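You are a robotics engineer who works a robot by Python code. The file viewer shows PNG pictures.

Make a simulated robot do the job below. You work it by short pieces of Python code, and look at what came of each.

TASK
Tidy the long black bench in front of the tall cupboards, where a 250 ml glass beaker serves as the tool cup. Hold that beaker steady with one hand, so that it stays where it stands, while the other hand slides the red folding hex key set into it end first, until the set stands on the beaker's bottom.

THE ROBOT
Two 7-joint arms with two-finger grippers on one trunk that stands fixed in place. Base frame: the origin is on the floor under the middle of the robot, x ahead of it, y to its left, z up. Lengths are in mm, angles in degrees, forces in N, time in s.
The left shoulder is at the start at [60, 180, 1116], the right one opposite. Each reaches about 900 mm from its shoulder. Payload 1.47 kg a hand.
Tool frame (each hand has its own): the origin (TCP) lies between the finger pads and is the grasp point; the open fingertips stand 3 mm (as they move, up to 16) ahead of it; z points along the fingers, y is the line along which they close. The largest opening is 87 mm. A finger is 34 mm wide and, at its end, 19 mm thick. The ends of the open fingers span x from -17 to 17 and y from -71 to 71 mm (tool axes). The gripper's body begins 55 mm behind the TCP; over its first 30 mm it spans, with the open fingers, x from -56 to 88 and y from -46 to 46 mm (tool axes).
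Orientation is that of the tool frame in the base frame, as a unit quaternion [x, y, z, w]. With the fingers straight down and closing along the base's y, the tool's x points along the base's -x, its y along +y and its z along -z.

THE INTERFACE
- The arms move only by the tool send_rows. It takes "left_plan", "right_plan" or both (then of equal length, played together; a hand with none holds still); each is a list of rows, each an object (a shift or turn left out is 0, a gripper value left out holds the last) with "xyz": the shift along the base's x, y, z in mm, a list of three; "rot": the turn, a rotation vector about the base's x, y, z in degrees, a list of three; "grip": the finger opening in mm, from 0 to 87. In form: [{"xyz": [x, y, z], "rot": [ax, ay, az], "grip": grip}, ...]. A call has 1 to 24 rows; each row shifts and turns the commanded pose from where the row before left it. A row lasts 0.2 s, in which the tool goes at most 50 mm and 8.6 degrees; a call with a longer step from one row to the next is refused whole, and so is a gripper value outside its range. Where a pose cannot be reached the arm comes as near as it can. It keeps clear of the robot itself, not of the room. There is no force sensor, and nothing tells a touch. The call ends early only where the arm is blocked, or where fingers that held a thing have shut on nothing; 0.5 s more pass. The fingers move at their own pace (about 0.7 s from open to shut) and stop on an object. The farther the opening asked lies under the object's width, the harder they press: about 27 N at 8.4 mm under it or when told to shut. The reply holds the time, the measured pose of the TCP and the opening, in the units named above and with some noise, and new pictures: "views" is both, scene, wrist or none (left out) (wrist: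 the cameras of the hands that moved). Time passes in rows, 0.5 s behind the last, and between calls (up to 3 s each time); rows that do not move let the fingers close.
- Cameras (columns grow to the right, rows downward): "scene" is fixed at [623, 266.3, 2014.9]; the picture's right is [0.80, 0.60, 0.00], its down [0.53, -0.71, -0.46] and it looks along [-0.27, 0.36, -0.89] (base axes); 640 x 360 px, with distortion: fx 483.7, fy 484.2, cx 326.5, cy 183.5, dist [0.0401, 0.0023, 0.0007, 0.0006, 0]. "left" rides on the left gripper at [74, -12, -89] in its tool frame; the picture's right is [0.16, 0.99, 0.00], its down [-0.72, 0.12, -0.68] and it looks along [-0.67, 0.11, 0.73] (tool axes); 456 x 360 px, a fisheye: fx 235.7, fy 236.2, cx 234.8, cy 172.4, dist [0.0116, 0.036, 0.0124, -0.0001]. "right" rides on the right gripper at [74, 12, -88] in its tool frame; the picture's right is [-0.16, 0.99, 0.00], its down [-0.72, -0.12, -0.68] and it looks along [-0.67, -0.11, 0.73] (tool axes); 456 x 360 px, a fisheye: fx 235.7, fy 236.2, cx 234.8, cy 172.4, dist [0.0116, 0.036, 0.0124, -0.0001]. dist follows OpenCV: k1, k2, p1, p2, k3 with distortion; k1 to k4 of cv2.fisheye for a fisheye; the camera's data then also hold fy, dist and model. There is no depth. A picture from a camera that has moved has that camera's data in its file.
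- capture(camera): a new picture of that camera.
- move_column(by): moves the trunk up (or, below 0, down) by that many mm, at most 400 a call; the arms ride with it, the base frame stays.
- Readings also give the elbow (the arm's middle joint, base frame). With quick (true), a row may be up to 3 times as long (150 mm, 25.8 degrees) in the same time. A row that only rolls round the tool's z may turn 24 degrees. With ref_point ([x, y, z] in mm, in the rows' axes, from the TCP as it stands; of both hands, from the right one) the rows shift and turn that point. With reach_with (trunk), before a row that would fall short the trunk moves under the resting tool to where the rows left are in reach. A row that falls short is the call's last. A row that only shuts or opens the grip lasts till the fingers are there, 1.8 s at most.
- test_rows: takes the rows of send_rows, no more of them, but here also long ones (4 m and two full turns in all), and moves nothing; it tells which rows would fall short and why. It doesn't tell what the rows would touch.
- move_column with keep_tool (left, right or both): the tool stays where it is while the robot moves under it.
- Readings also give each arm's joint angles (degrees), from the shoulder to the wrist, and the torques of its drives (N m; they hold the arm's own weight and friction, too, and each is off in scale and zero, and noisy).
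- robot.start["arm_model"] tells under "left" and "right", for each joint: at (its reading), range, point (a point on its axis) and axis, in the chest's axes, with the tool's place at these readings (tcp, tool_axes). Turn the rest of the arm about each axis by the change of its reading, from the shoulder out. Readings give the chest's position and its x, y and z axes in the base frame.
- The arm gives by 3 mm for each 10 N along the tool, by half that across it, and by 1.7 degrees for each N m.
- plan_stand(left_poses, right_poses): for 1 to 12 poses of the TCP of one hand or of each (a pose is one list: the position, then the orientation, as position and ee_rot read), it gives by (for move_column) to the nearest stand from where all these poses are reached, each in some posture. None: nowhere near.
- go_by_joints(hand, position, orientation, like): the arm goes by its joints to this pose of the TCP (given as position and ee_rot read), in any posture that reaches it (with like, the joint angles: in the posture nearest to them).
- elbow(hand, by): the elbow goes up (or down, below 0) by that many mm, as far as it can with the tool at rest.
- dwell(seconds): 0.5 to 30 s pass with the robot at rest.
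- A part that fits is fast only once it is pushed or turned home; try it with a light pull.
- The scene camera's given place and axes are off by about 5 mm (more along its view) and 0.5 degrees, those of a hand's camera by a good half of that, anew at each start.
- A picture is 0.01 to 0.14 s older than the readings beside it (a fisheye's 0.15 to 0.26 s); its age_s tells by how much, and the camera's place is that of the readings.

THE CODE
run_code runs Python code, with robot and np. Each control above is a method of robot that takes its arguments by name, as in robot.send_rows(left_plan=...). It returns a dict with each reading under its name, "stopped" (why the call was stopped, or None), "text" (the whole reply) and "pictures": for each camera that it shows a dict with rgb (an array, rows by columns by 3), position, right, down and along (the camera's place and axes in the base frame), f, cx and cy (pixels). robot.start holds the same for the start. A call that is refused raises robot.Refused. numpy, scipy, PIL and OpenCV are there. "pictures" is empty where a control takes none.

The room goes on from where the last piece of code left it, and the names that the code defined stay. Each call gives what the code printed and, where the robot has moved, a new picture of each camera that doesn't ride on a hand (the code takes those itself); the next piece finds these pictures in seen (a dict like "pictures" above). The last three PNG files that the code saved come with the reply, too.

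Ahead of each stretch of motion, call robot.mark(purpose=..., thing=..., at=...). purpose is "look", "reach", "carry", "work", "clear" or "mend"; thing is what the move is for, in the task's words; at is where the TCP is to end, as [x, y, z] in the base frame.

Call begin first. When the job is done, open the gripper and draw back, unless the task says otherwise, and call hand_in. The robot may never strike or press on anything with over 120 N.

Request:
begin()

```text
The code runs in /workdir/runs/start0.
t: 0.0
left_position: [325.1, 407.6, 1288.6]
left_ee_rot: [0.001, 1.0, 0.0, -0.001]
left_width: 86.7
left_joint angles: [20.0, -14.3, 1.0, 100.7, -18.7, 87.1, -19.1]
left_joint torques: [-1.31, -7.26, 2.42, -10.26, -0.06, 0.01, -0.05]
left_elbow: [13.9, 285.3, 1465.9]
right_position: [463.0, 43.8, 1231.0]
right_ee_rot: [0.0, 1.0, 0.0, 0.0]
right_width: 87.0
right_joint angles: [-39.6, 25.3, -2.0, 88.5, -15.2, 79.2, 42.2]
right_joint torques: [-3.81, -9.21, 2.42, -5.43, -0.13, 0.01, 0.08]
right_elbow: [206.5, -175.0, 1448.5]
trunk travel left (down, up): [-115.0, 115.0]
chest position: [29.9, -0.2, 1115.4]
chest axes: [[1.0, 0.0, 0.0], [0.0, 1.0, 0.0], [0.0, 0.0, 1.0]]
at 0 s; pictures: scene
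```

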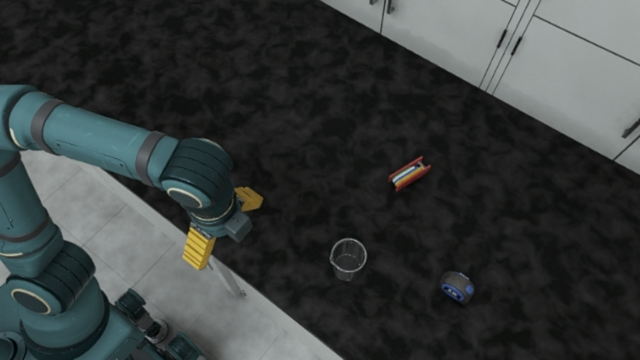

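```python
from PIL import Image
import json
print(robot.start.keys())
print(robot.start['text'])
print(robot.start['arm_model'])
def save(p,name,sc=2,box=None):
    im=Image.fromarray(p['rgb'])
    if box: im=im.crop(box)
    im=im.resize((int(im.width*sc),int(im.height*sc)),Image.BICUBIC); im.save(name)
P={}
for c in ['scene','left','right']:
    r=robot.capture(camera=c)
    p=r['pictures'][c]; P[c]=p
    print(c,{k:v for k,v in p.items() if k!='rgb'})
    save(p,c+'.png',2)
```

```text
dict_keys(['stopped', 'text', 't', 'left_position', 'left_ee_rot', 'left_width', 'left_joint angles', 'left_joint torques', 'left_elbow', 'right_position', 'right_ee_rot', 'right_width', 'right_joint angles', 'right_joint torques', 'right_elbow', 'trunk travel left (down, up)', 'chest position', 'chest axes', 'pictures', 'arm_model'])
t: 0.0
left_position: [325.1, 407.6, 1288.6]
left_ee_rot: [0.001, 1.0, 0.0, -0.001]
left_width: 86.7
left_joint angles: [20.0, -14.3, 1.0, 100.7, -18.7, 87.1, -19.1]
left_joint torques: [-1.31, -7.26, 2.42, -10.26, -0.06, 0.01, -0.05]
left_elbow: [13.9, 285.3, 1465.9]
right_position: [463.0, 43.8, 1231.0]
right_ee_rot: [0.0, 1.0, 0.0, 0.0]
right_width: 87.0
right_joint angles: [-39.6, 25.3, -2.0, 88.5, -15.2, 79.2, 42.2]
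right_joint torques: [-3.81, -9.21, 2.42, -5.43, -0.13, 0.01, 0.08]
right_elbow: [206.5, -175.0, 1448.5]
trunk travel left (down, up): [-115.0, 115.0]
chest position: [29.9, -0.2, 1115.4]
chest axes: [[1.0, 0.0, 0.0], [0.0, 1.0, 0.0], [0.0, 0.0, 1.0]]
{'left': {'at': [19.95, -14.34, 1.03, 100.68, -18.69, 87.08, -19.06], 'range': [[-129.0, 129.0], [-84.0, 118.0], [-147.0, 147.0], [2.0, 147.0], [-164.0, 164.0], [-115.0, 115.0], [-172.0, 172.0]], 'point': [[30.0, 122.9, -155.6], [30.0, 179.7, 0.0], [4.6, 207.3, 102.6], [-20.3, 286.0, 346.5], [79.0, 333.0, 376.5], [294.6, 407.5, 364.8], [294.6, 407.5, 294.8]], 'axis': [[0.0, 0.3429, 0.9394], [-0.3413, 0.883, -0.3223], [0.2328, -0.2528, -0.9391], [-0.3249, 0.8899, -0.3201], [-0.9439, -0.3262, 0.0512], [-0.3266, 0.9452, -0.0001], [0.0001, 0.0001, 1.0]], 'slides': [False, False, False, False, False, False, False], 'tcp': [294.6, 407.5, 172.4], 'tool_axes': [[-1.0, -0.0001, 0.0001], [-0.0001, 1.0, -0.0001], [-0.0001, -0.0001, -1.0]]}, 'right': {'at': [-39.6, 25.28, -2.02, 88.51, -15.15, 79.16, 42.24], 'range': [[-129.0, 129.0], [-84.0, 118.0], [-147.0, 147.0], [2.0, 147.0], [-164.0, 164.0], [-115.0, 115.0], [-172.0, 172.0]], 'point': [[30.0, -122.9, -155.6], [30.0, -179.7, 0.0], [65.9, -185.6, 103.0], [176.8, -174.6, 335.2], [266.6, -106.3, 350.5], [432.7, 44.5, 307.5], [432.7, 44.5, 237.5]], 'axis': [[0.0, 0.3429, -0.9394], [-0.6374, 0.7238, 0.2642], [0.3291, -0.0543, 0.9427], [-0.6125, 0.7476, 0.2569], [0.7271, 0.6603, -0.1881], [-0.6723, 0.7403, 0.0001], [-0.0001, 0.0001, -1.0]], 'slides': [False, False, False, False, False, False, False], 'tcp': [432.7, 44.5, 115.1], 'tool_axes': [[-1.0, -0.0001, 0.0001], [-0.0001, 1.0, 0.0001], [-0.0001, 0.0001, -1.0]]}}
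scene {'position': array([ 623. ,  266.3, 2014.9]), 'right': array([0.8007, 0.599 , 0.    ]), 'down': array([ 0.5332, -0.7127, -0.4559]), 'along': array([-0.2731,  0.365 , -0.89  ]), 'f': 483.7, 'cx': 326.5, 'cy': 183.5, 'fy': 484.2, 'dist': array([0.0401, 0.0023, 0.0007, 0.0006, 0.    ]), 'model': 'radial', 'age_s': 0.034}
left {'position': array([ 249.7,  396.4, 1376.4]), 'right': array([-1.579e-01,  9.874e-01,  4.000e-04]), 'down': array([0.7253, 0.1156, 0.6787]), 'along': array([ 0.6701,  0.1074, -0.7344]), 'f': 235.7, 'cx': 234.8, 'cy': 172.4, 'fy': 236.2, 'dist': array([ 0.0116,  0.036 ,  0.0124, -0.0001]), 'model': 'fisheye', 'age_s': 0.219}
right {'position': array([ 389.9,   56.3, 1319.5]), 'right': array([0.158 , 0.9874, 0.0013]), 'down': array([ 0.7232, -0.1166,  0.6807]), 'along': array([ 0.6723, -0.1067, -0.7326]), 'f': 235.7, 'cx': 234.8, 'cy': 172.4, 'fy': 236.2, 'dist': array([ 0.0116,  0.036 ,  0.0124, -0.0001]), 'model': 'fisheye', 'age_s': 0.169}
at 0 s; pictures: scene.png, left.png, right.png
```

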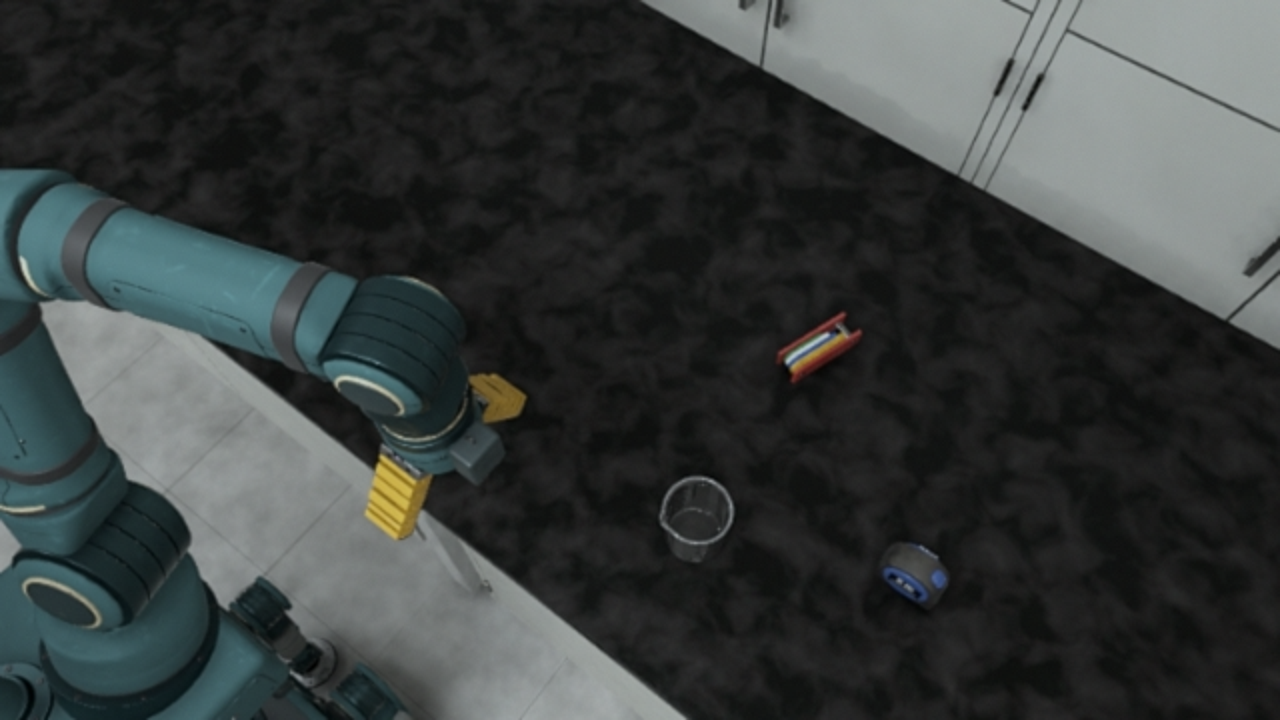

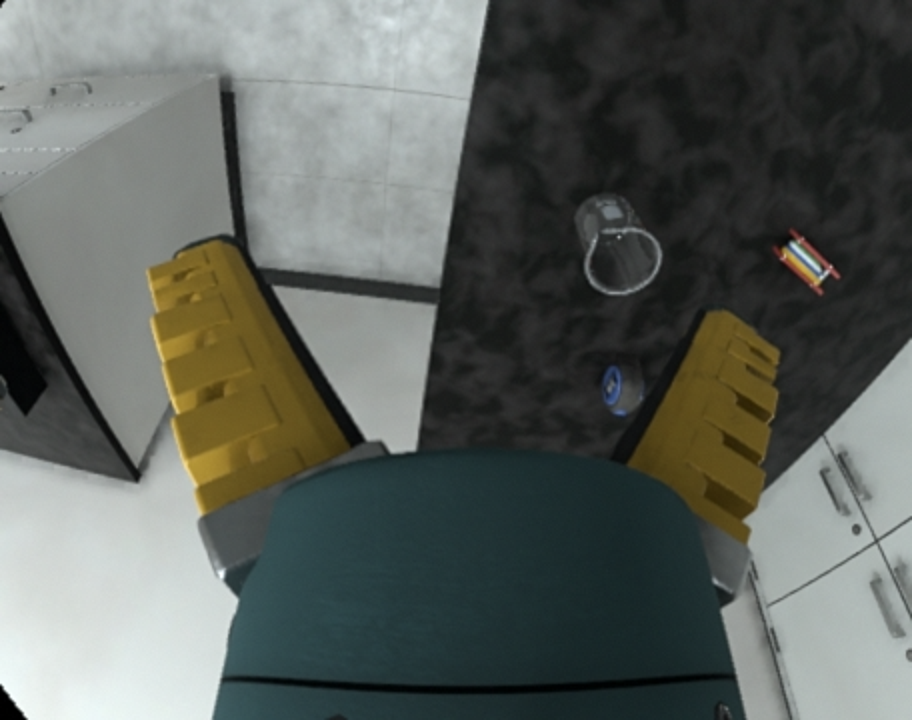

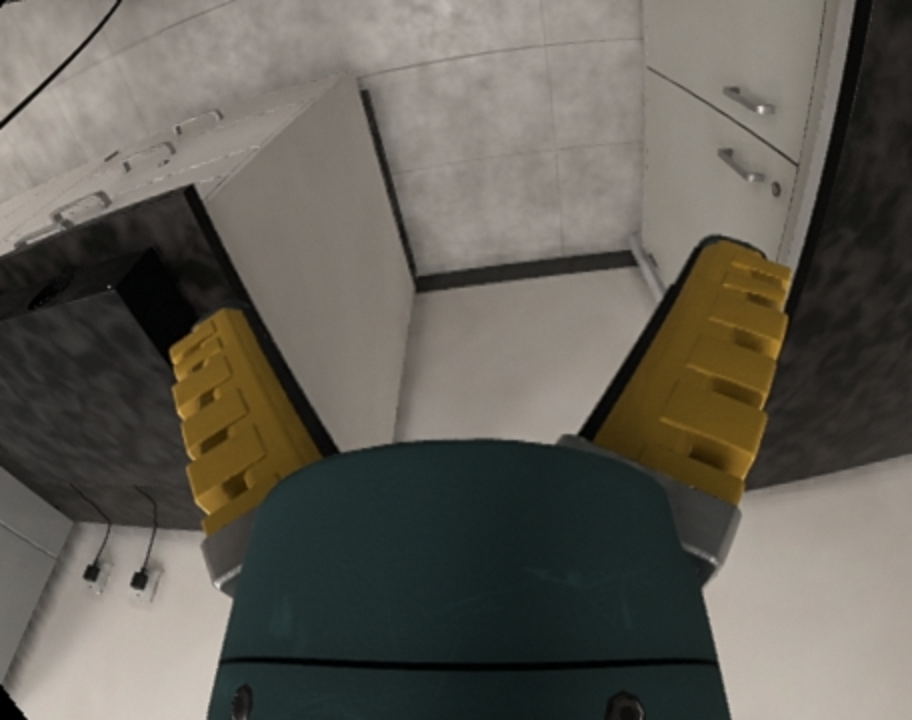

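```python
import cv2
from scipy.spatial.transform import Rotation as R
def ray(p,u,v):
    K=np.array([[p['f'],0,p['cx']],[0,p['fy'],p['cy']],[0,0,1.]])
    pt=np.array([[[u,v]]],float)
    if p['model']=='fisheye':
        x,y=cv2.fisheye.undistortPoints(pt,K,np.array(p['dist'],float))[0,0]
    else:
        x,y=cv2.undistortPoints(pt,K,np.array(p['dist'],float))[0,0]
    d=x*p['right']+y*p['down']+p['along']
    return np.array(p['position'],float),d/np.linalg.norm(d)
def proj(p,X):
    X=np.atleast_2d(np.array(X,float))-p['position']
    C=np.stack([X@p['right'],X@p['down'],X@p['along']],1)
    K=np.array([[p['f'],0,p['cx']],[0,p['fy'],p['cy']],[0,0,1.]])
    if p['model']=='fisheye':
        r=np.hypot(C[:,0],C[:,1]); th=np.arctan2(r,C[:,2]); k=p['dist']
        td=th*(1+k[0]*th**2+k[1]*th**4+k[2]*th**6+k[3]*th**8)
        return np.stack([p['f']*td*C[:,0]/r+p['cx'],p['fy']*td*C[:,1]/r+p['cy']],1)
    return cv2.projectPoints(C,np.zeros(3),np.zeros(3),K,np.array(p['dist'],float))[0][:,0]
def tri(obs):
    A=np.zeros((3,3));b=np.zeros(3);rs=[]
    for p,u,v in obs:
        o,d=ray(p,u,v);M=np.eye(3)-np.outer(d,d);A+=M;b+=M@o;rs.append((o,d))
    X=np.linalg.solve(A,b)
    return X,[round(float(np.linalg.norm(np.cross(X-o,d))),1) for o,d in rs]
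def atz(p,u,v,z):
    o,d=ray(p,u,v);return o+d*(z-o[2])/d[2]
def crop(p,box,sc,name,gamma=1.0):
    a=p['rgb'].astype(float)/255
    a=(a**gamma*255).astype(np.uint8)
    im=Image.fromarray(a).crop(box); im=im.resize((im.width*sc,im.height*sc),Image.BICUBIC); im.save(name)
crop(P['scene'],(310,140,490,320),6,'a.png',0.7)
crop(P['left'],(270,80,430,220),7,'b.png',0.7)
```

```text
at 0 s; pictures: a.png, b.png
```

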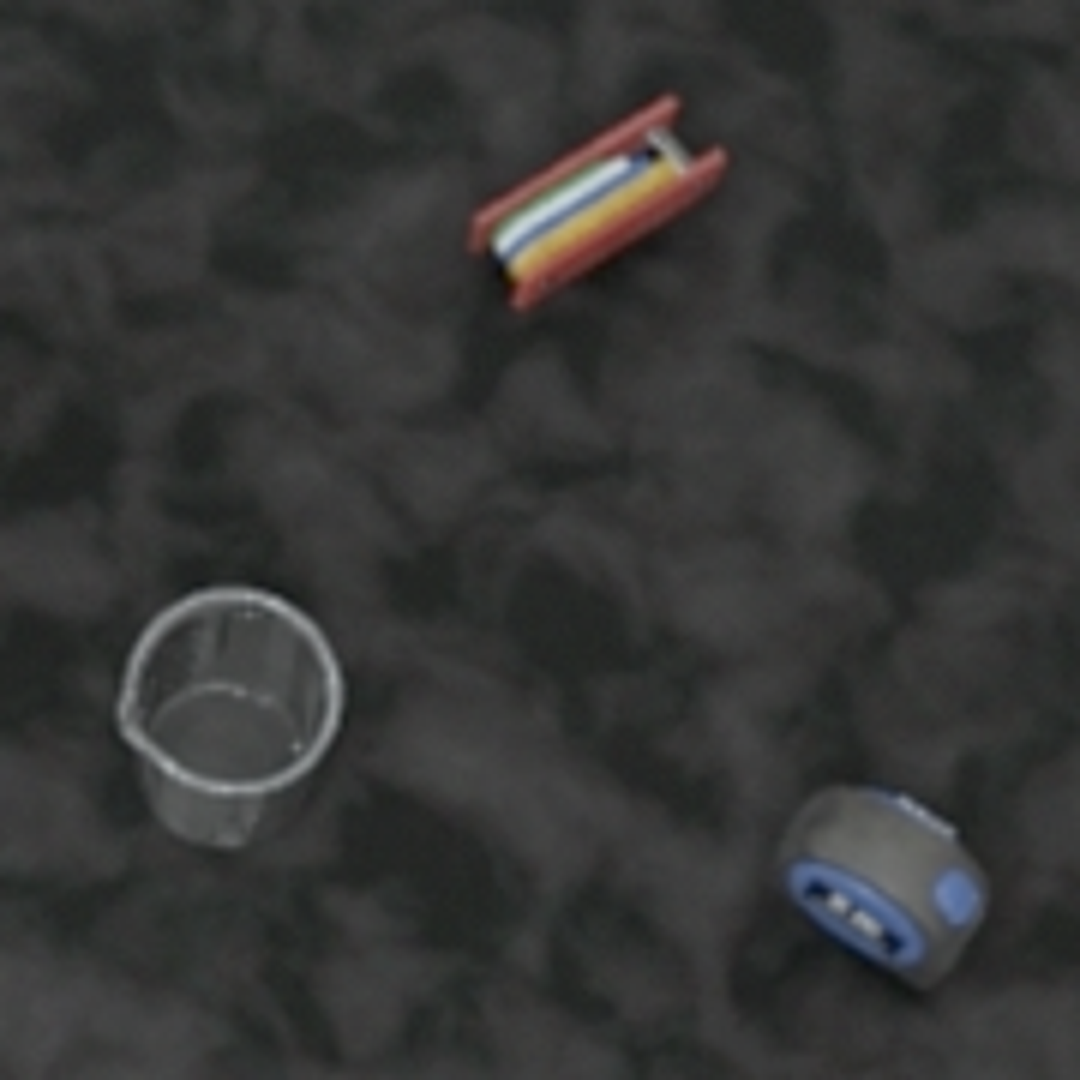

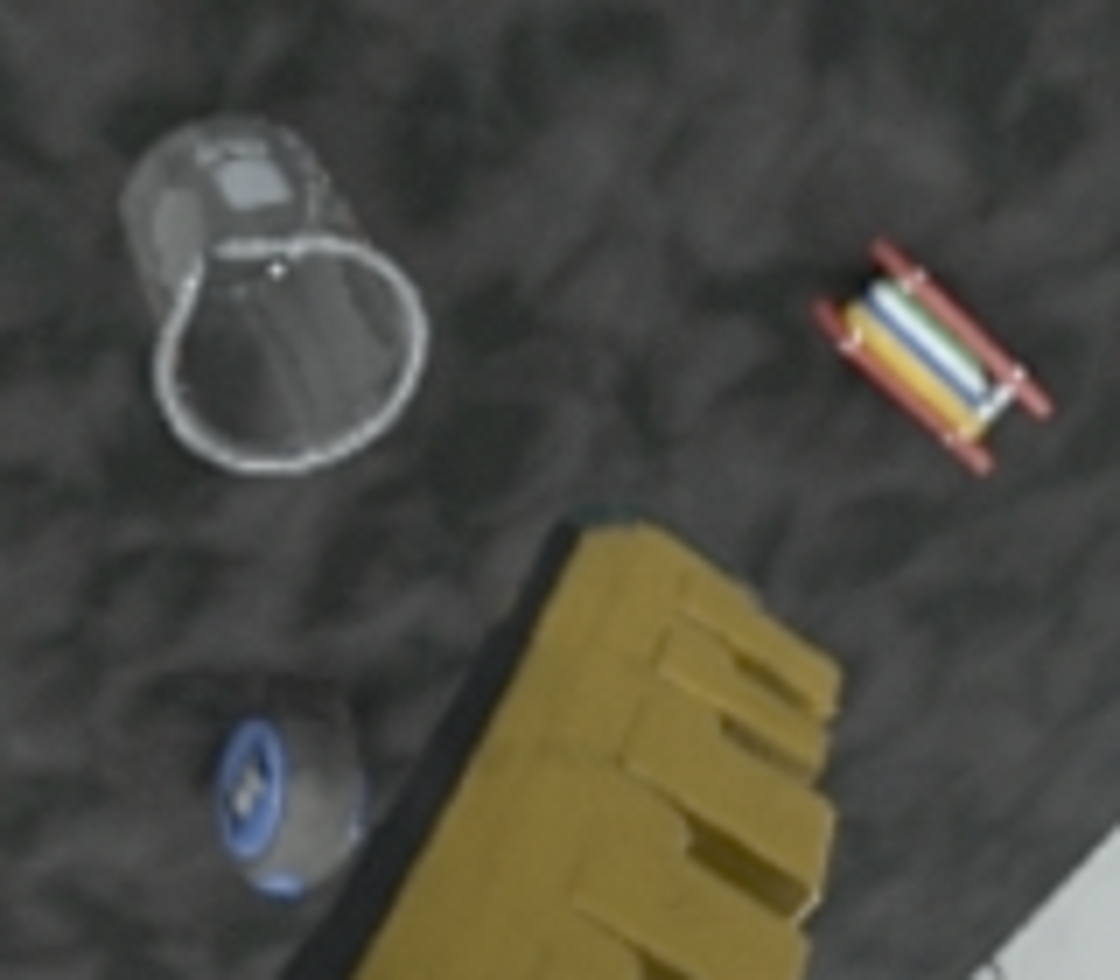

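```python
S=lambda x,y:(P['scene'],310+(x+.5)/6-.5,140+(y+.5)/6-.5)
L=lambda x,y:(P['left'],270+(x+.5)/7-.5,80+(y+.5)/7-.5)
np.set_printoptions(precision=1,suppress=True)
for n,s,l in [('A',(677,99),(1049,414)),('B',(724,153),(990,470)),('C',(517,305),(816,301)),('D',(472,243),(876,240)),('rimc',(234,692),(291,354)),('spout',(124,728),(203,250)),('tape',(853,914),(250,788)),('bot',(222,765),(225,205))]:
    print(n,*tri([S(*s),L(*l)]))
# rim fit
from scipy.optimize import least_squares
srim=[(235,594),(290,611),(325,650),(337,695),(322,742),(280,778),(225,790),(180,774),(130,680),(150,636),(190,604)]
lrim=[(320,243),(380,262),(415,300),(421,345),(398,400),(345,447),(275,467),(210,452),(170,412),(163,360)]
def res(x):
    c=x[:3];r=x[3];out=[]
    for ob in [S(*s) for s in srim]+[L(*l) for l in lrim]:
        X=atz(*ob,c[2]);out.append(np.linalg.norm(X[:2]-c[:2])-r)
    return out
f=least_squares(res,[450,550,990,36]);print(f.x,np.round(f.fun,1))
for z in [880,900,920]:
    print(z,[atz(P['scene'],u,v,z) for u,v in [(344,359),(250,285),(100,167)]],[atz(P['left'],u,v,z) for u,v in [(244,1),(220,145),(210,222)]])
    print(' back',[atz(P['scene'],u,v,z) for u,v in [(320,0),(490,93),(639,175)]])
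```

```text
A [443.5 912.1 952.7] [2.2, 2.2]
B [472.9 902.1 951.9] [2.3, 2.3]
C [438.  804.3 924.2] [2.2, 2.2]
D [408.1 814.9 926.6] [0.8, 0.8]
rimc [ 455.7  572.3 1008. ] [3.6, 3.6]
spout [ 431.4  538.7 1004.9] [4.0, 4.0]
tape [677.6 656.3 953.4] [3.9, 3.9]
bot [454.9 572.4 922.3] [4.8, 4.8]
[ 455.8  572.2 1009.8   37. ] [-3.5 -3.7 -2.9 -1.   0.3  1.6  3.7  3.6  2.1 -0.9 -2.9 -1.4  1.1  3.4
  4.   3.2  2.2  0.6 -1.7 -3.2 -4.6]
880 [array([566.7, 406. , 880. ]), array([291.3, 406.3, 880. ]), array([-237.7,  410.2,  880. ])] [array([262.6, 416.4, 880. ]), array([613. , 415.7, 880. ]), array([959. , 418.6, 880. ])]
 back [array([-143.4, 1255.2,  880. ]), array([ 477.5, 1251. ,  880. ]), array([ 913.6, 1241.3,  880. ])]
900 [array([567.7, 403.5, 900. ]), array([297.1, 403.9, 900. ]), array([-222.5,  407.7,  900. ])] [array([262.1, 415.6, 900. ]), array([598.4, 414.9, 900. ]), array([930.4, 417.7, 900. ])]
 back [array([-129.9, 1237.8,  900. ]), array([ 480. , 1233.6,  900. ]), array([ 908.5, 1224.2,  900. ])]
920 [array([568.7, 401. , 920. ]), array([303. , 401.4, 920. ]), array([-207.3,  405.2,  920. ])] [array([261.6, 414.8, 920. ]), array([583.7, 414.1, 920. ]), array([901.8, 416.8, 920. ])]
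 back [array([-116.4, 1220.4,  920. ]), array([ 482.6, 1216.3,  920. ]), array([ 903.4, 1207. ,  920. ])]
at 0 s; pictures: none, as the robot has not moved
```

```python
# average several still pictures to cut the grain
def cap(c,n=6):
    ps=[robot.capture(camera=c) for _ in range(n)]
    p=dict(ps[-1]['pictures'][c])
    p['rgb']=np.mean([q['pictures'][c]['rgb'].astype(float) for q in ps],0).round().astype(np.uint8)
    for k in ['position','right','down','along']:
        p[k]=np.mean([q['pictures'][c][k] for q in ps],0)
    return p,ps[-1]
p,r=cap('scene',3); print(r['text'])
P['scene0']=p
P['left0'],r=cap('left',3)
P['right0'],r=cap('right',3)
print(r['text'])
def draw(p,box,sc,name,lines=[],pts=[],gamma=0.7):
    a=((p['rgb']/255.)**gamma*255).astype(np.uint8)
    im=np.array(Image.fromarray(a).crop(box).resize(((box[2]-box[0])*sc,(box[3]-box[1])*sc),Image.BICUBIC))
    f=lambda X:(proj(p,X)-np.array(box[:2])+.5)*sc-.5
    for l in lines:
        cv2.polylines(im,[f(l).round().astype(np.int32)],False,(0,255,0),1,cv2.LINE_AA)
    for q in pts:
        cv2.circle(im,tuple(int(v) for v in f(q)[0].round()),3,(255,0,255),-1)
    Image.fromarray(im).save(name)
T=np.array(robot.start['left_position']);Rl=R.from_quat(robot.start['left_ee_rot'])
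tl=lambda pts:Rl.apply(np.array(pts,float))+T
rect=lambda x0,x1,y0,y1,z:[[x0,y0,z],[x1,y0,z],[x1,y1,z],[x0,y1,z],[x0,y0,z]]
draw(p,(150,130,290,280),7,'a.png',[tl(rect(-17,17,-71,71,3)),tl(rect(-56,88,-46,46,-55)),tl(rect(-56,88,-46,46,-85))],[tl([0,0,0]),tl([74,-12,-89]),tl([0,0,-192])])
crop(P['left0'],(40,90,420,330),3,'b.png',0.7)
```

```text
taken
taken
at 0 s; pictures: a.png, b.png
```

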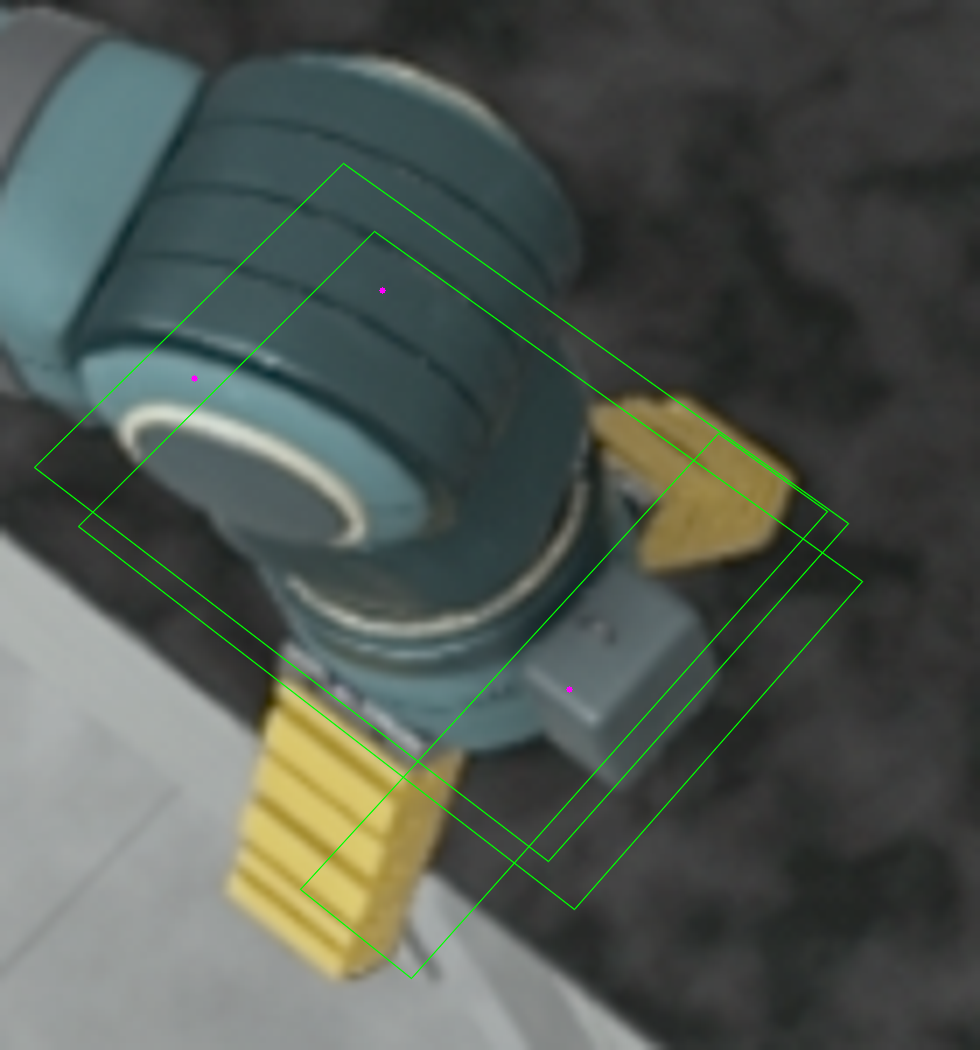

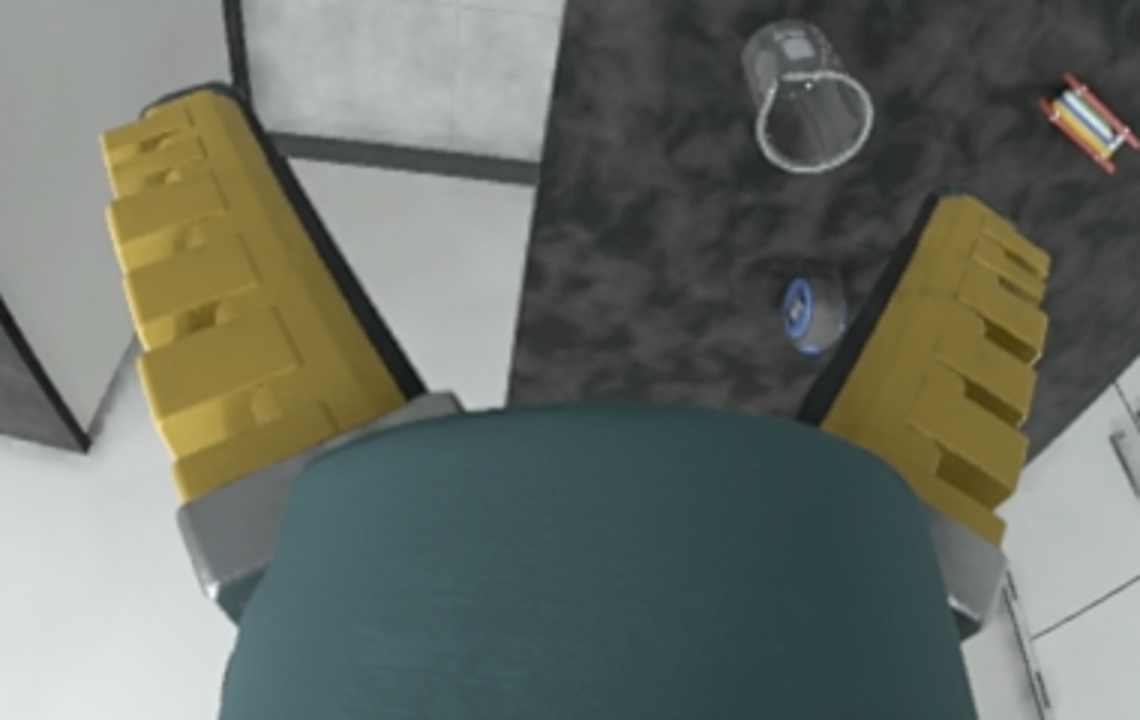

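```python
def totool(p,T,Rm):
    q=dict(p);q['position']=Rm.inv().apply(p['position']-T)
    for k in ['right','down','along']: q[k]=Rm.inv().apply(p[k])
    return q
pl=totool(P['left0'],T,Rl);print(pl['position'])
def atx(p,u,v,x):
    o,d=ray(p,u,v);return o+d*(x-o[0])/d[0]
B=lambda x,y:(40+(x+.5)/3-.5,90+(y+.5)/3-.5)
for n,q in [('L pad tip',(235,90)),('L pad mid',(330,245)),('L pad base',(425,392)),('L tip',(215,83)),('L tip out',(145,108)),('L rib1',(102,135)),('L rib3',(108,207)),('L rib5',(140,355)),('L base out',(185,502)),
 ('R pad tip',(935,197)),('R pad mid',(868,305)),('R pad base',(798,418)),('R tip',(970,195)),('R rib1',(1047,255)),('R rib4',(1035,370)),('R base',(1000,540))]:
    print(n,[atx(pl,*B(*q),x) for x in (17,13,9)])
crop(P['left0'],(60,105,200,270),7,'a.png',0.6)
crop(P['left0'],(295,145,400,285),7,'b.png',0.6)
crop(P['right0'],(275,105,405,265),7,'c.png',0.6)
```

```text
[ 75.6 -11.4 -87.6]
L pad tip [array([ 17. , -57.7,   3.2]), array([ 13. , -60.8,   9.4]), array([  9. , -64. ,  15.6])]
L pad mid [array([ 17. , -32.6, -28.4]), array([ 13. , -34. , -24.4]), array([  9. , -35.5, -20.4])]
L pad base [array([ 17. , -18. , -47.4]), array([ 13. , -18.4, -44.7]), array([  9. , -18.9, -41.9])]
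L tip [array([ 17. , -61.9,   4.8]), array([ 13. , -65.4,  11.1]), array([  9. , -68.9,  17.4])]
L tip out [array([ 17. , -70.4,  -3.9]), array([ 13. , -74.5,   1.8]), array([  9. , -78.5,   7.5])]
L rib1 [array([ 17. , -73.9, -11.7]), array([ 13. , -78.2,  -6.5]), array([  9. , -82.4,  -1.3])]
L rib3 [array([ 17. , -64.3, -26.7]), array([ 13. , -67.9, -22.5]), array([  9. , -71.5, -18.3])]
L rib5 [array([ 17. , -49. , -48.2]), array([ 13. , -51.5, -45.5]), array([  9. , -54.1, -42.8])]
L base out [array([ 17. , -38.1, -63.2]), array([ 13. , -39.9, -61.5]), array([  9. , -41.7, -59.9])]
R pad tip [array([17. , 58.3, -0.6]), array([13. , 63.1,  5.4]), array([ 9. , 67.9, 11.3])]
R pad mid [array([ 17. ,  35.8, -28.2]), array([ 13. ,  39. , -24.1]), array([  9. ,  42.2, -20.1])]
R pad base [array([ 17. ,  21.4, -46.7]), array([ 13. ,  23.7, -43.9]), array([  9. ,  25.9, -41.1])]
R tip [array([17. , 67.3,  2.1]), array([13. , 72.7,  8.2]), array([ 9. , 78.1, 14.3])]
R rib1 [array([ 17. ,  78. , -11.7]), array([13. , 84.1, -6.5]), array([ 9. , 90.2, -1.3])]
R rib4 [array([ 17. ,  60.6, -37.5]), array([ 13. ,  65.5, -34. ]), array([  9. ,  70.4, -30.6])]
R base [array([ 17. ,  43.3, -62. ]), array([ 13. ,  47.1, -60.3]), array([  9. ,  50.8, -58.5])]
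at 0 s; pictures: a.png, b.png, c.png
```

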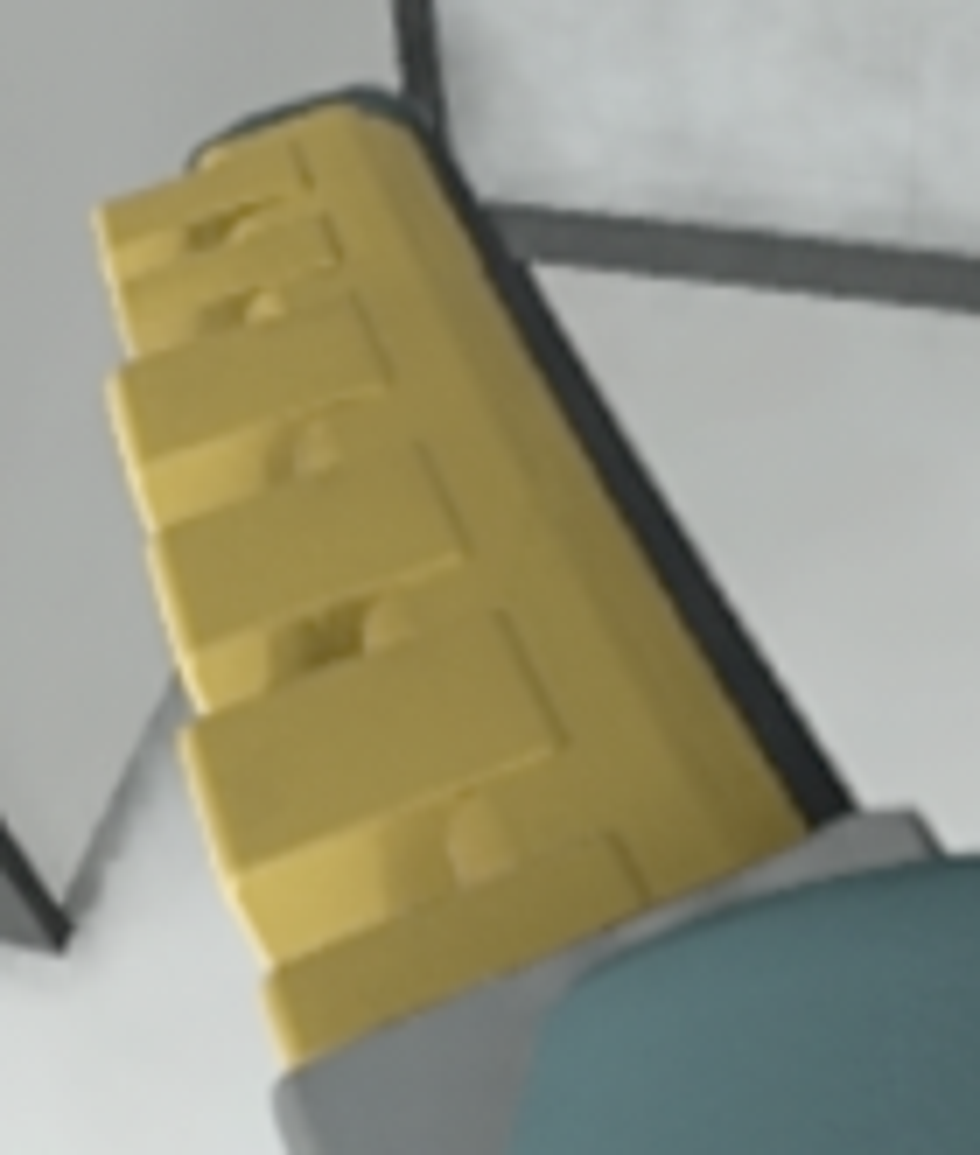

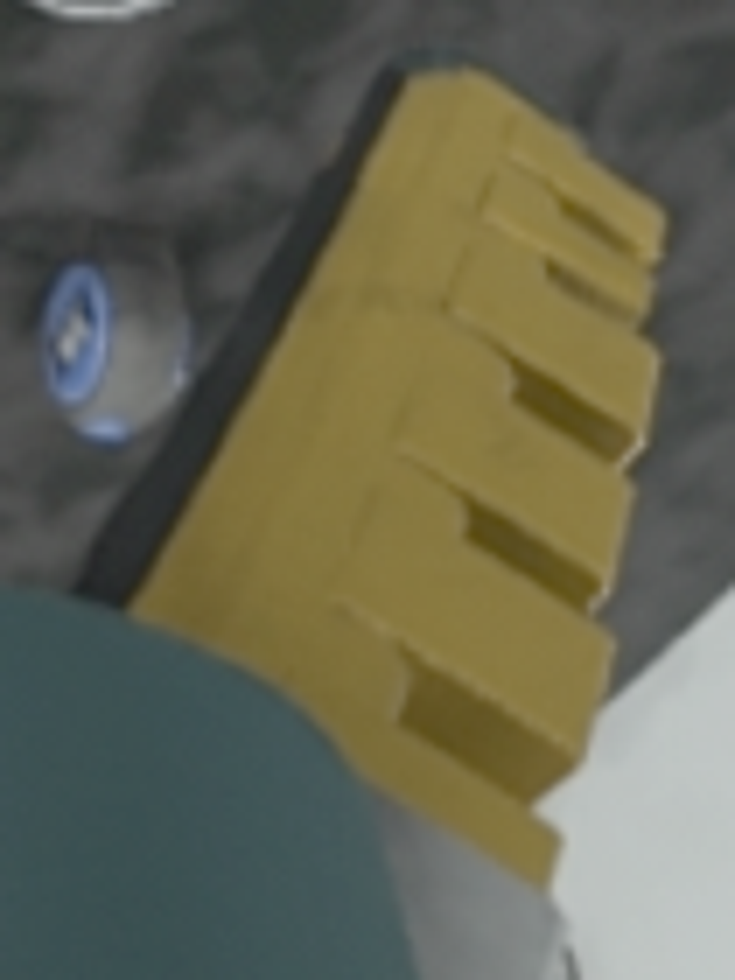

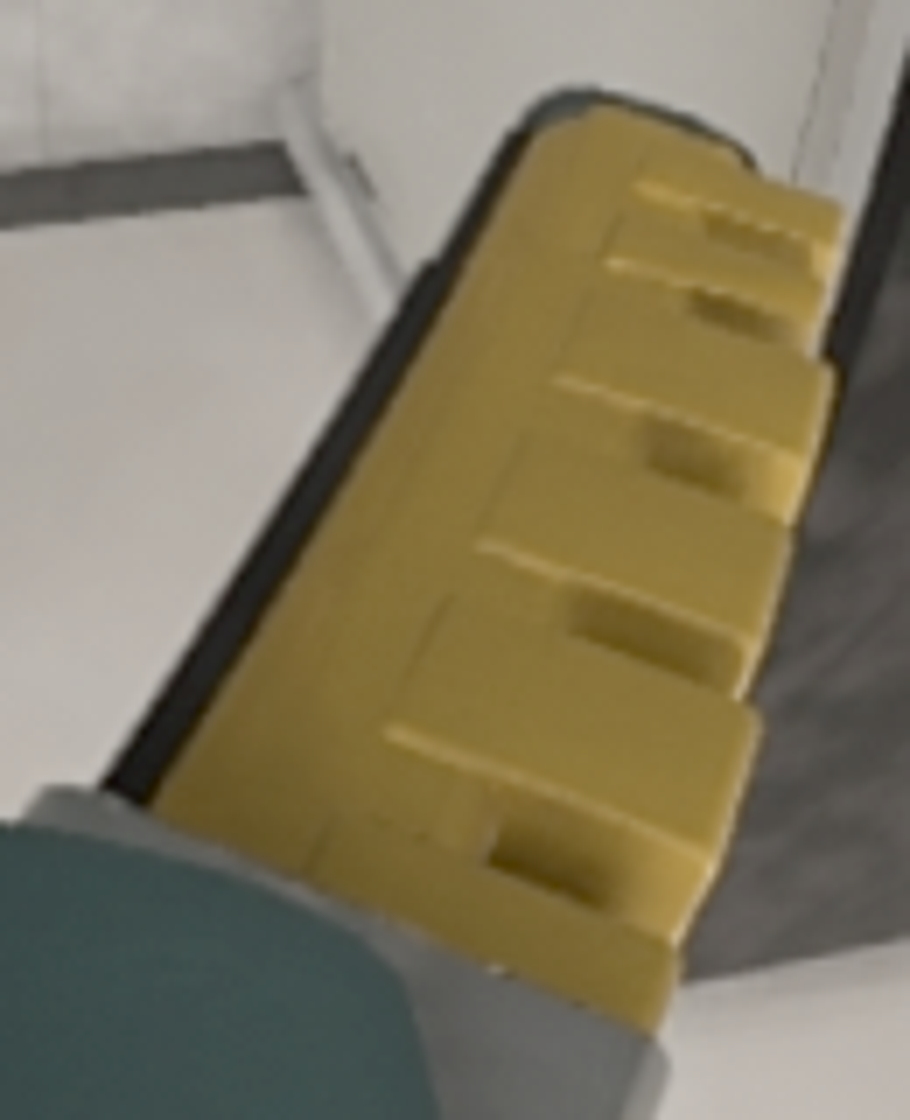

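```python
AM=robot.start['arm_model']; CH=np.array(robot.start['chest position'])
def fk(h,q,ch=CH):
    m=AM[h];Rt=np.eye(3);t=np.zeros(3);pts=[]
    for i in range(7):
        ax=np.array(m['axis'][i]);ax=ax/np.linalg.norm(ax);pt=np.array(m['point'][i])
        pts.append(Rt@pt+t+ch)
        Ri=R.from_rotvec(ax*np.radians(q[i]-m['at'][i])).as_matrix()
        t=t+Rt@(pt-Ri@pt);Rt=Rt@Ri
    return Rt@np.array(m['tcp'])+t+ch,R.from_matrix(Rt@np.array(m['tool_axes']).T),np.array(pts)
def ik(h,X,Rm,q0,ch=CH,w=0.02):
    rg=np.array(AM[h]['range']);q0=np.clip(q0,rg[:,0]+1e-3,rg[:,1]-1e-3)
    def res(q):
        p,r,_=fk(h,q,ch)
        return np.r_[p-X,np.degrees((r*Rm.inv()).as_rotvec())*3,w*(q-q0)]
    f=least_squares(res,q0,bounds=(rg[:,0],rg[:,1]),max_nfev=60)
    return f.x,np.linalg.norm(f.fun[:6])
def ori(head,pitch,top):
    h=np.radians(head);p=np.radians(pitch)
    a=np.array([np.cos(h),np.sin(h),0]);Z=np.array([0,0,1.])
    z=a*np.cos(p)-Z*np.sin(p);x=a*np.sin(p)+Z*np.cos(p)
    if not top:x=-x
    return R.from_matrix(np.stack([x,np.cross(z,x),z],1))
def row(X0,R0,X1,R1,g=None):
    d={'xyz':[float(v) for v in np.array(X1)-X0],'rot':[float(v) for v in np.degrees((R1*R0.inv()).as_rotvec())]}
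    if g is not None:d['grip']=float(g)
    return d
Tr=np.array(robot.start['right_position']);Rr=R.from_quat(robot.start['right_ee_rot'])
BK=np.array([456,572.]);ZB=913
for head in (35,45,55,62,70):
    Rm=ori(head,12,True);X=np.r_[BK,ZB+55]-12*Rm.apply([0,0,1])
    q,e=ik('right',X,Rm,np.array(AM['right']['at'])+[0,0,0,0,0,-60,100])
    print(head,X,q,round(e,1),fk('right',q)[2][3])
    print(robot.test_rows(right_plan=[row(Tr,Rr,X-90*Rm.apply([0,0,1]),Rm),row(X-90*Rm.apply([0,0,1]),Rm,X,Rm)])['text'])
for phi in (60,70,75,80):
    Rm=ori(70,phi,False);X=np.array([423,810,940.])
    q,e=ik('left',X,Rm,np.array(AM['left']['at']))
    print(phi,q,round(e,1))
    for head in (290,310,330,350):
        R2=ori(head,90-phi,True);X2=np.r_[BK,1030]
        q2,e=ik('left',X2,R2,q);print('  ',head,q2,round(e,1),fk('left',q2)[2][3])
        print('  ',robot.test_rows(left_plan=[row(T,Rl,X,Rm),row(X,Rm,X+[0,0,40],Rm),row(X+[0,0,40],Rm,X2+[0,0,120],R2),row(X2+[0,0,120],R2,X2,R2)])['text'])
```

```text
35 [446.4 565.3 970.5] [-60.8 100.4  19.4  38.1  48.5 -45.  114.7] 0.1 [ 220.5  148.7 1128.4]
every row is in reach
45 [447.7 563.7 970.5] [-61.2  94.5   7.8  48.2  40.6 -35.1 131.3] 0.0 [ 228.8  141.3 1162.8]
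every row is in reach
55 [449.3 562.4 970.5] [-58.9  91.8   5.3  52.8  20.6 -28.6 148. ] 0.0 [ 244.4  130.2 1176.6]
every row is in reach
62 [450.5 561.6 970.5] [-53.8  91.4  10.8  53.8   3.1 -25.5 154.8] 0.0 [ 268.5  115.  1174.3]
every row is in reach
70 [452.  561.  970.5] [-46.3  92.9  21.8  52.7 -18.6 -20.1 159.8] 0.0 [ 299.9   93.  1158.3]
every row is in reach
60 [ 47.1  44.2 -19.1  64.2  -7.   26.6  17.7] 0.0
   290 [58.2 43.7  3.5 59.4 33.5 98.1 49.6] 0.0 [ 208.4  482.2 1257.5]
   every row is in reach
   310 [61.2 34.8  3.2 76.9 44.3 79.8 51.7] 0.0 [ 176.5  470.1 1304.7]
   every row is in reach
   330 [61.8 27.1  1.9 92.5 58.6 62.7 50.2] 0.0 [ 155.3  449.1 1343.6]
   every row is in reach
   350 [ 58.4  20.9  -1.2 106.1  79.3  47.4  43.4] 0.0 [ 145.5  423.7 1374.1]
   every row is in reach
70 [ 52.2  48.1 -11.9  51.6  -7.3  44.1  15. ] 0.0
   290 [ 63.1  48.3  11.   55.5  36.  103.5  52. ] 0.0 [ 200.4  498.2 1227.5]
   every row is in reach
   310 [67.7 38.6 10.9 75.2 47.4 84.  50.5] 0.0 [ 163.7  489.  1280.7]
   every row is in reach
   330 [69.4 30.5  9.6 92.3 63.6 67.1 44.8] 0.0 [ 141.7  468.9 1323.8]
   every row is in reach
   350 [ 65.4  23.8   4.7 107.   87.5  54.7  33.5] 0.0 [ 138.   442.2 1357.9]
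   every row is in reach
75 [54.3 51.5 -8.8 43.1 -7.4 53.9 13.9] 0.0
   290 [ 64.9  50.7  14.2  53.7  37.5 106.   53.3] 0.0 [ 197.3  504.5 1212.3]
   left hand would fall short: row 3 (row 3: the arm is stretched; short by 203.0 mm and 67.0 degrees; another posture of the arm reaches the last pose; with reach_with the robot looks for a place from which the rows are in reach)
   310 [70.2 40.7 14.1 74.4 49.  86.1 49.9] 0.0 [ 158.4  497.2 1267.9]
   every row is in reach
   330 [72.4 32.4 12.8 92.  65.8 69.5 42.4] 0.0 [ 136.1  478.3 1312.5]
   every row is in reach
   350 [ 68.3  25.7   7.1 107.1  90.5  58.7  29.6] 0.0 [ 135.   451.8 1348. ]
   every row is in reach
80 [56.4 56.9 -5.2 30.8 -8.5 65.5 12.9] 0.1
   290 [ 66.8  53.1  18.   52.1  38.6 108.1  55. ] 0.0 [ 193.7  510.2 1196.7]
   left hand would fall short: row 3, 4 (row 3: the arm is stretched; short by 261.0 mm and 86.0 degrees; another posture of the arm reaches the last pose; with reach_with the robot looks for a place from which the rows are in reach)
   310 [72.7 43.  17.8 73.5 50.2 87.9 49.7] 0.0 [ 152.4  505.3 1254. ]
   left hand would fall short: row 3 (row 3: the arm is stretched; short by 240.0 mm and 85.0 degrees; another posture of the arm reaches the last pose; with reach_with the robot looks for a place from which the rows are in reach)
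   330 [75.5 34.7 16.3 91.6 67.4 71.8 40.4] 0.0 [ 129.5  487.8 1299.8]
   every row is in reach
   350 [ 71.3  27.8  10.1 107.   92.7  62.4  26.2] 0.0 [ 130.9  462.1 1336.7]
   every row is in reach
at 0 s; pictures: scene
```

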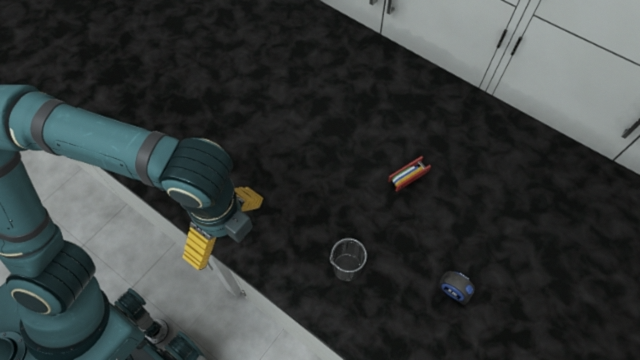

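```python
from scipy.spatial.transform import Slerp
CMD={'left':[T.copy(),Rl],'right':[Tr.copy(),Rr]}
def prof(n,e=3):
    w=np.array([min(1,(i+.7)/e,(n-i-.3)/e) for i in range(n)]);return np.cumsum(w)/w.sum()
def seg(h,X1,R1,n,g=None,e=3):
    X0,R0=CMD[h];rv=(R1*R0.inv()).as_rotvec();out=[]
    for s in prof(n,e): out.append((X0+(np.array(X1)-X0)*s,R.from_rotvec(rv*s)*R0,g))
    return out
def rows(h,poses):
    X0,R0=CMD[h];out=[]
    for X,Rm,g in poses:
        out.append(row(X0,R0,X,Rm,g));X0,R0=np.array(X),Rm
    return out
def mx(rs):return max(np.linalg.norm(r['xyz']) for r in rs),max(np.linalg.norm(r['rot']) for r in rs)
def go(left=None,right=None,test=False):
    kw={}
    if left:kw['left_plan']=rows('left',left)
    if right:kw['right_plan']=rows('right',right)
    t=robot.test_rows(**kw)['text']
    print({k:np.round(mx(v),1) for k,v in kw.items()},t)
    if test or 'every row is in reach' not in t:return None
    r=robot.send_rows(**kw)
    if left:CMD['left']=[np.array(left[-1][0]),left[-1][1]]
    if right:CMD['right']=[np.array(right[-1][0]),right[-1][1]]
    print(r['stopped']);print(r['text'])
    for h in CMD:print(h,'err',np.array(r[h+'_position'])-CMD[h][0],np.degrees((R.from_quat(r[h+'_ee_rot'])*CMD[h][1].inv()).as_rotvec()))
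    return r
RR=ori(70,12,True);XR=np.r_[BK,ZB+55]-(12+80)*RR.apply([0,0,1])
RL=ori(70,70,False);XL=np.array([423,810,940.])-75*RL.apply([0,0,1])
print(XR,XL)
robot.mark(purpose='reach',thing='red folding hex key set (left hand) and glass beaker (right hand)',at=[float(v) for v in XL])
r1=go(seg('left',XL,RL,19,58),seg('right',XR,RR,19))
if r1:
    for c in ['scene','left','right']:
        P[c+'1'],_=cap(c,6)
    save(P['left1'],'a.png',2);save(P['right1'],'b.png',2)
```

```text
[425.2 487.4 987.1] [ 414.2  785.9 1010.5]
{'left_plan': array([29.1,  4.4]), 'right_plan': array([31. ,  7.7])} every row is in reach
None
t: 4.3
left_position: [412.6, 786.7, 1010.3]
left_ee_rot: [-0.567, 0.805, 0.099, 0.143]
left_width: 59.4
left_joint angles: [44.9, 38.5, -20.7, 60.8, -1.7, 45.4, 12.7]
left_joint torques: [-5.47, -24.84, -0.28, -10.87, -0.29, -0.55, -0.03]
left_elbow: [231.5, 445.9, 1296.8]
right_position: [425.1, 488.4, 985.5]
right_ee_rot: [0.635, 0.446, 0.516, -0.362]
right_width: 87.0
right_joint angles: [-14.0, 108.9, 72.2, 80.4, 9.5, -31.8, 70.4]
right_joint torques: [-4.48, -13.45, 7.66, 2.3, -0.66, 0.25, -0.01]
right_elbow: [382.4, -24.7, 1033.0]
left joints allow a turn about the tool's z of: [210.0, -180.0]
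right joints allow a turn about the tool's z of: [120.0, -280.0]
trunk travel left (down, up): [-115.0, 115.0]
chest position: [29.7, -0.3, 1115.5]
chest axes: [[1.0, 0.0, 0.0002], [0.0, 1.0, 0.0001], [-0.0002, -0.0001, 1.0]]
left err [-1.6  0.8 -0.2] [-0.  -0.2  0.3]
right err [-0.1  1.  -1.6] [ 0.2 -0.1  0.1]
at 4 s; pictures: scene, a.png, b.png
```

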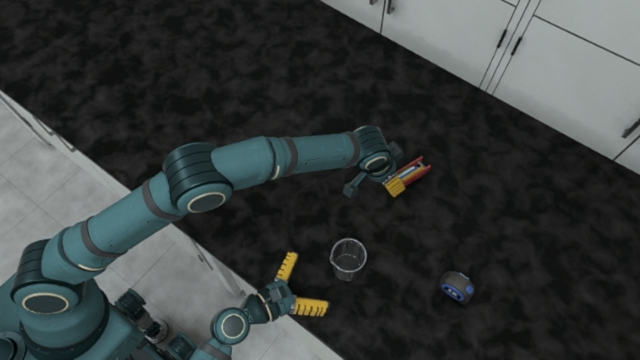

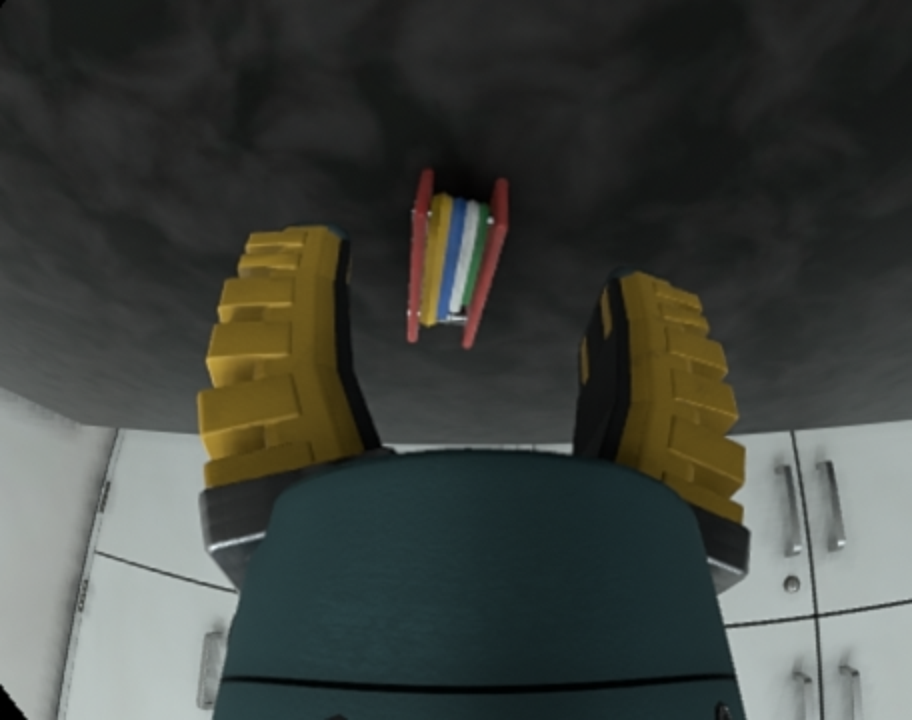

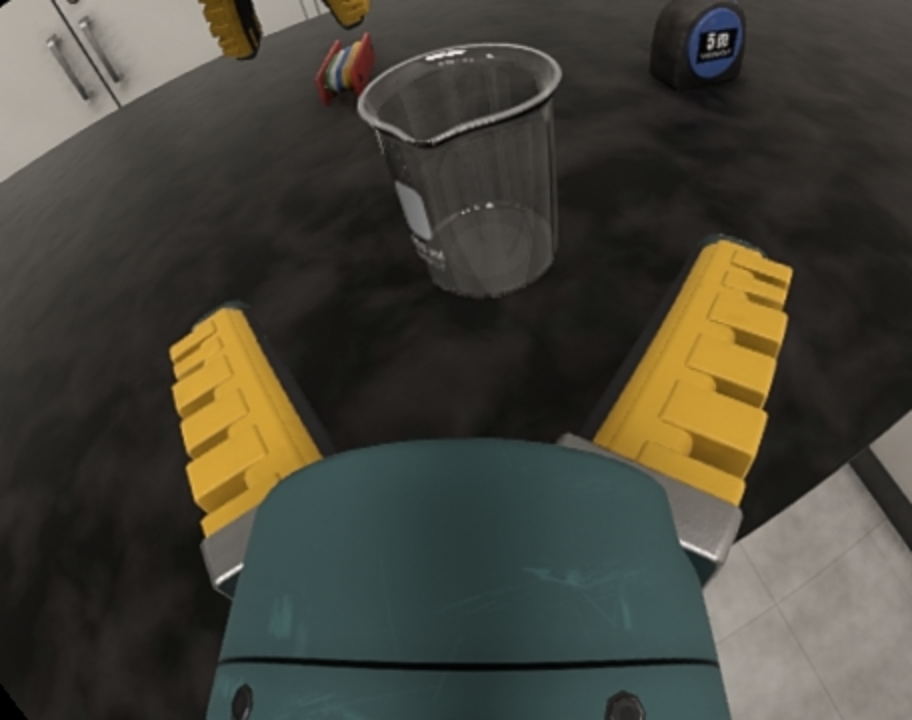

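```python
crop(P['left1'],(180,70,280,185),10,'a.png',0.6)
crop(P['right1'],(145,5,295,160),7,'b.png',0.7)
crop(P['scene'+'1'],(250,115,450,330),5,'c.png',0.7)
```

```text
at 4 s; pictures: a.png, b.png, c.png
```

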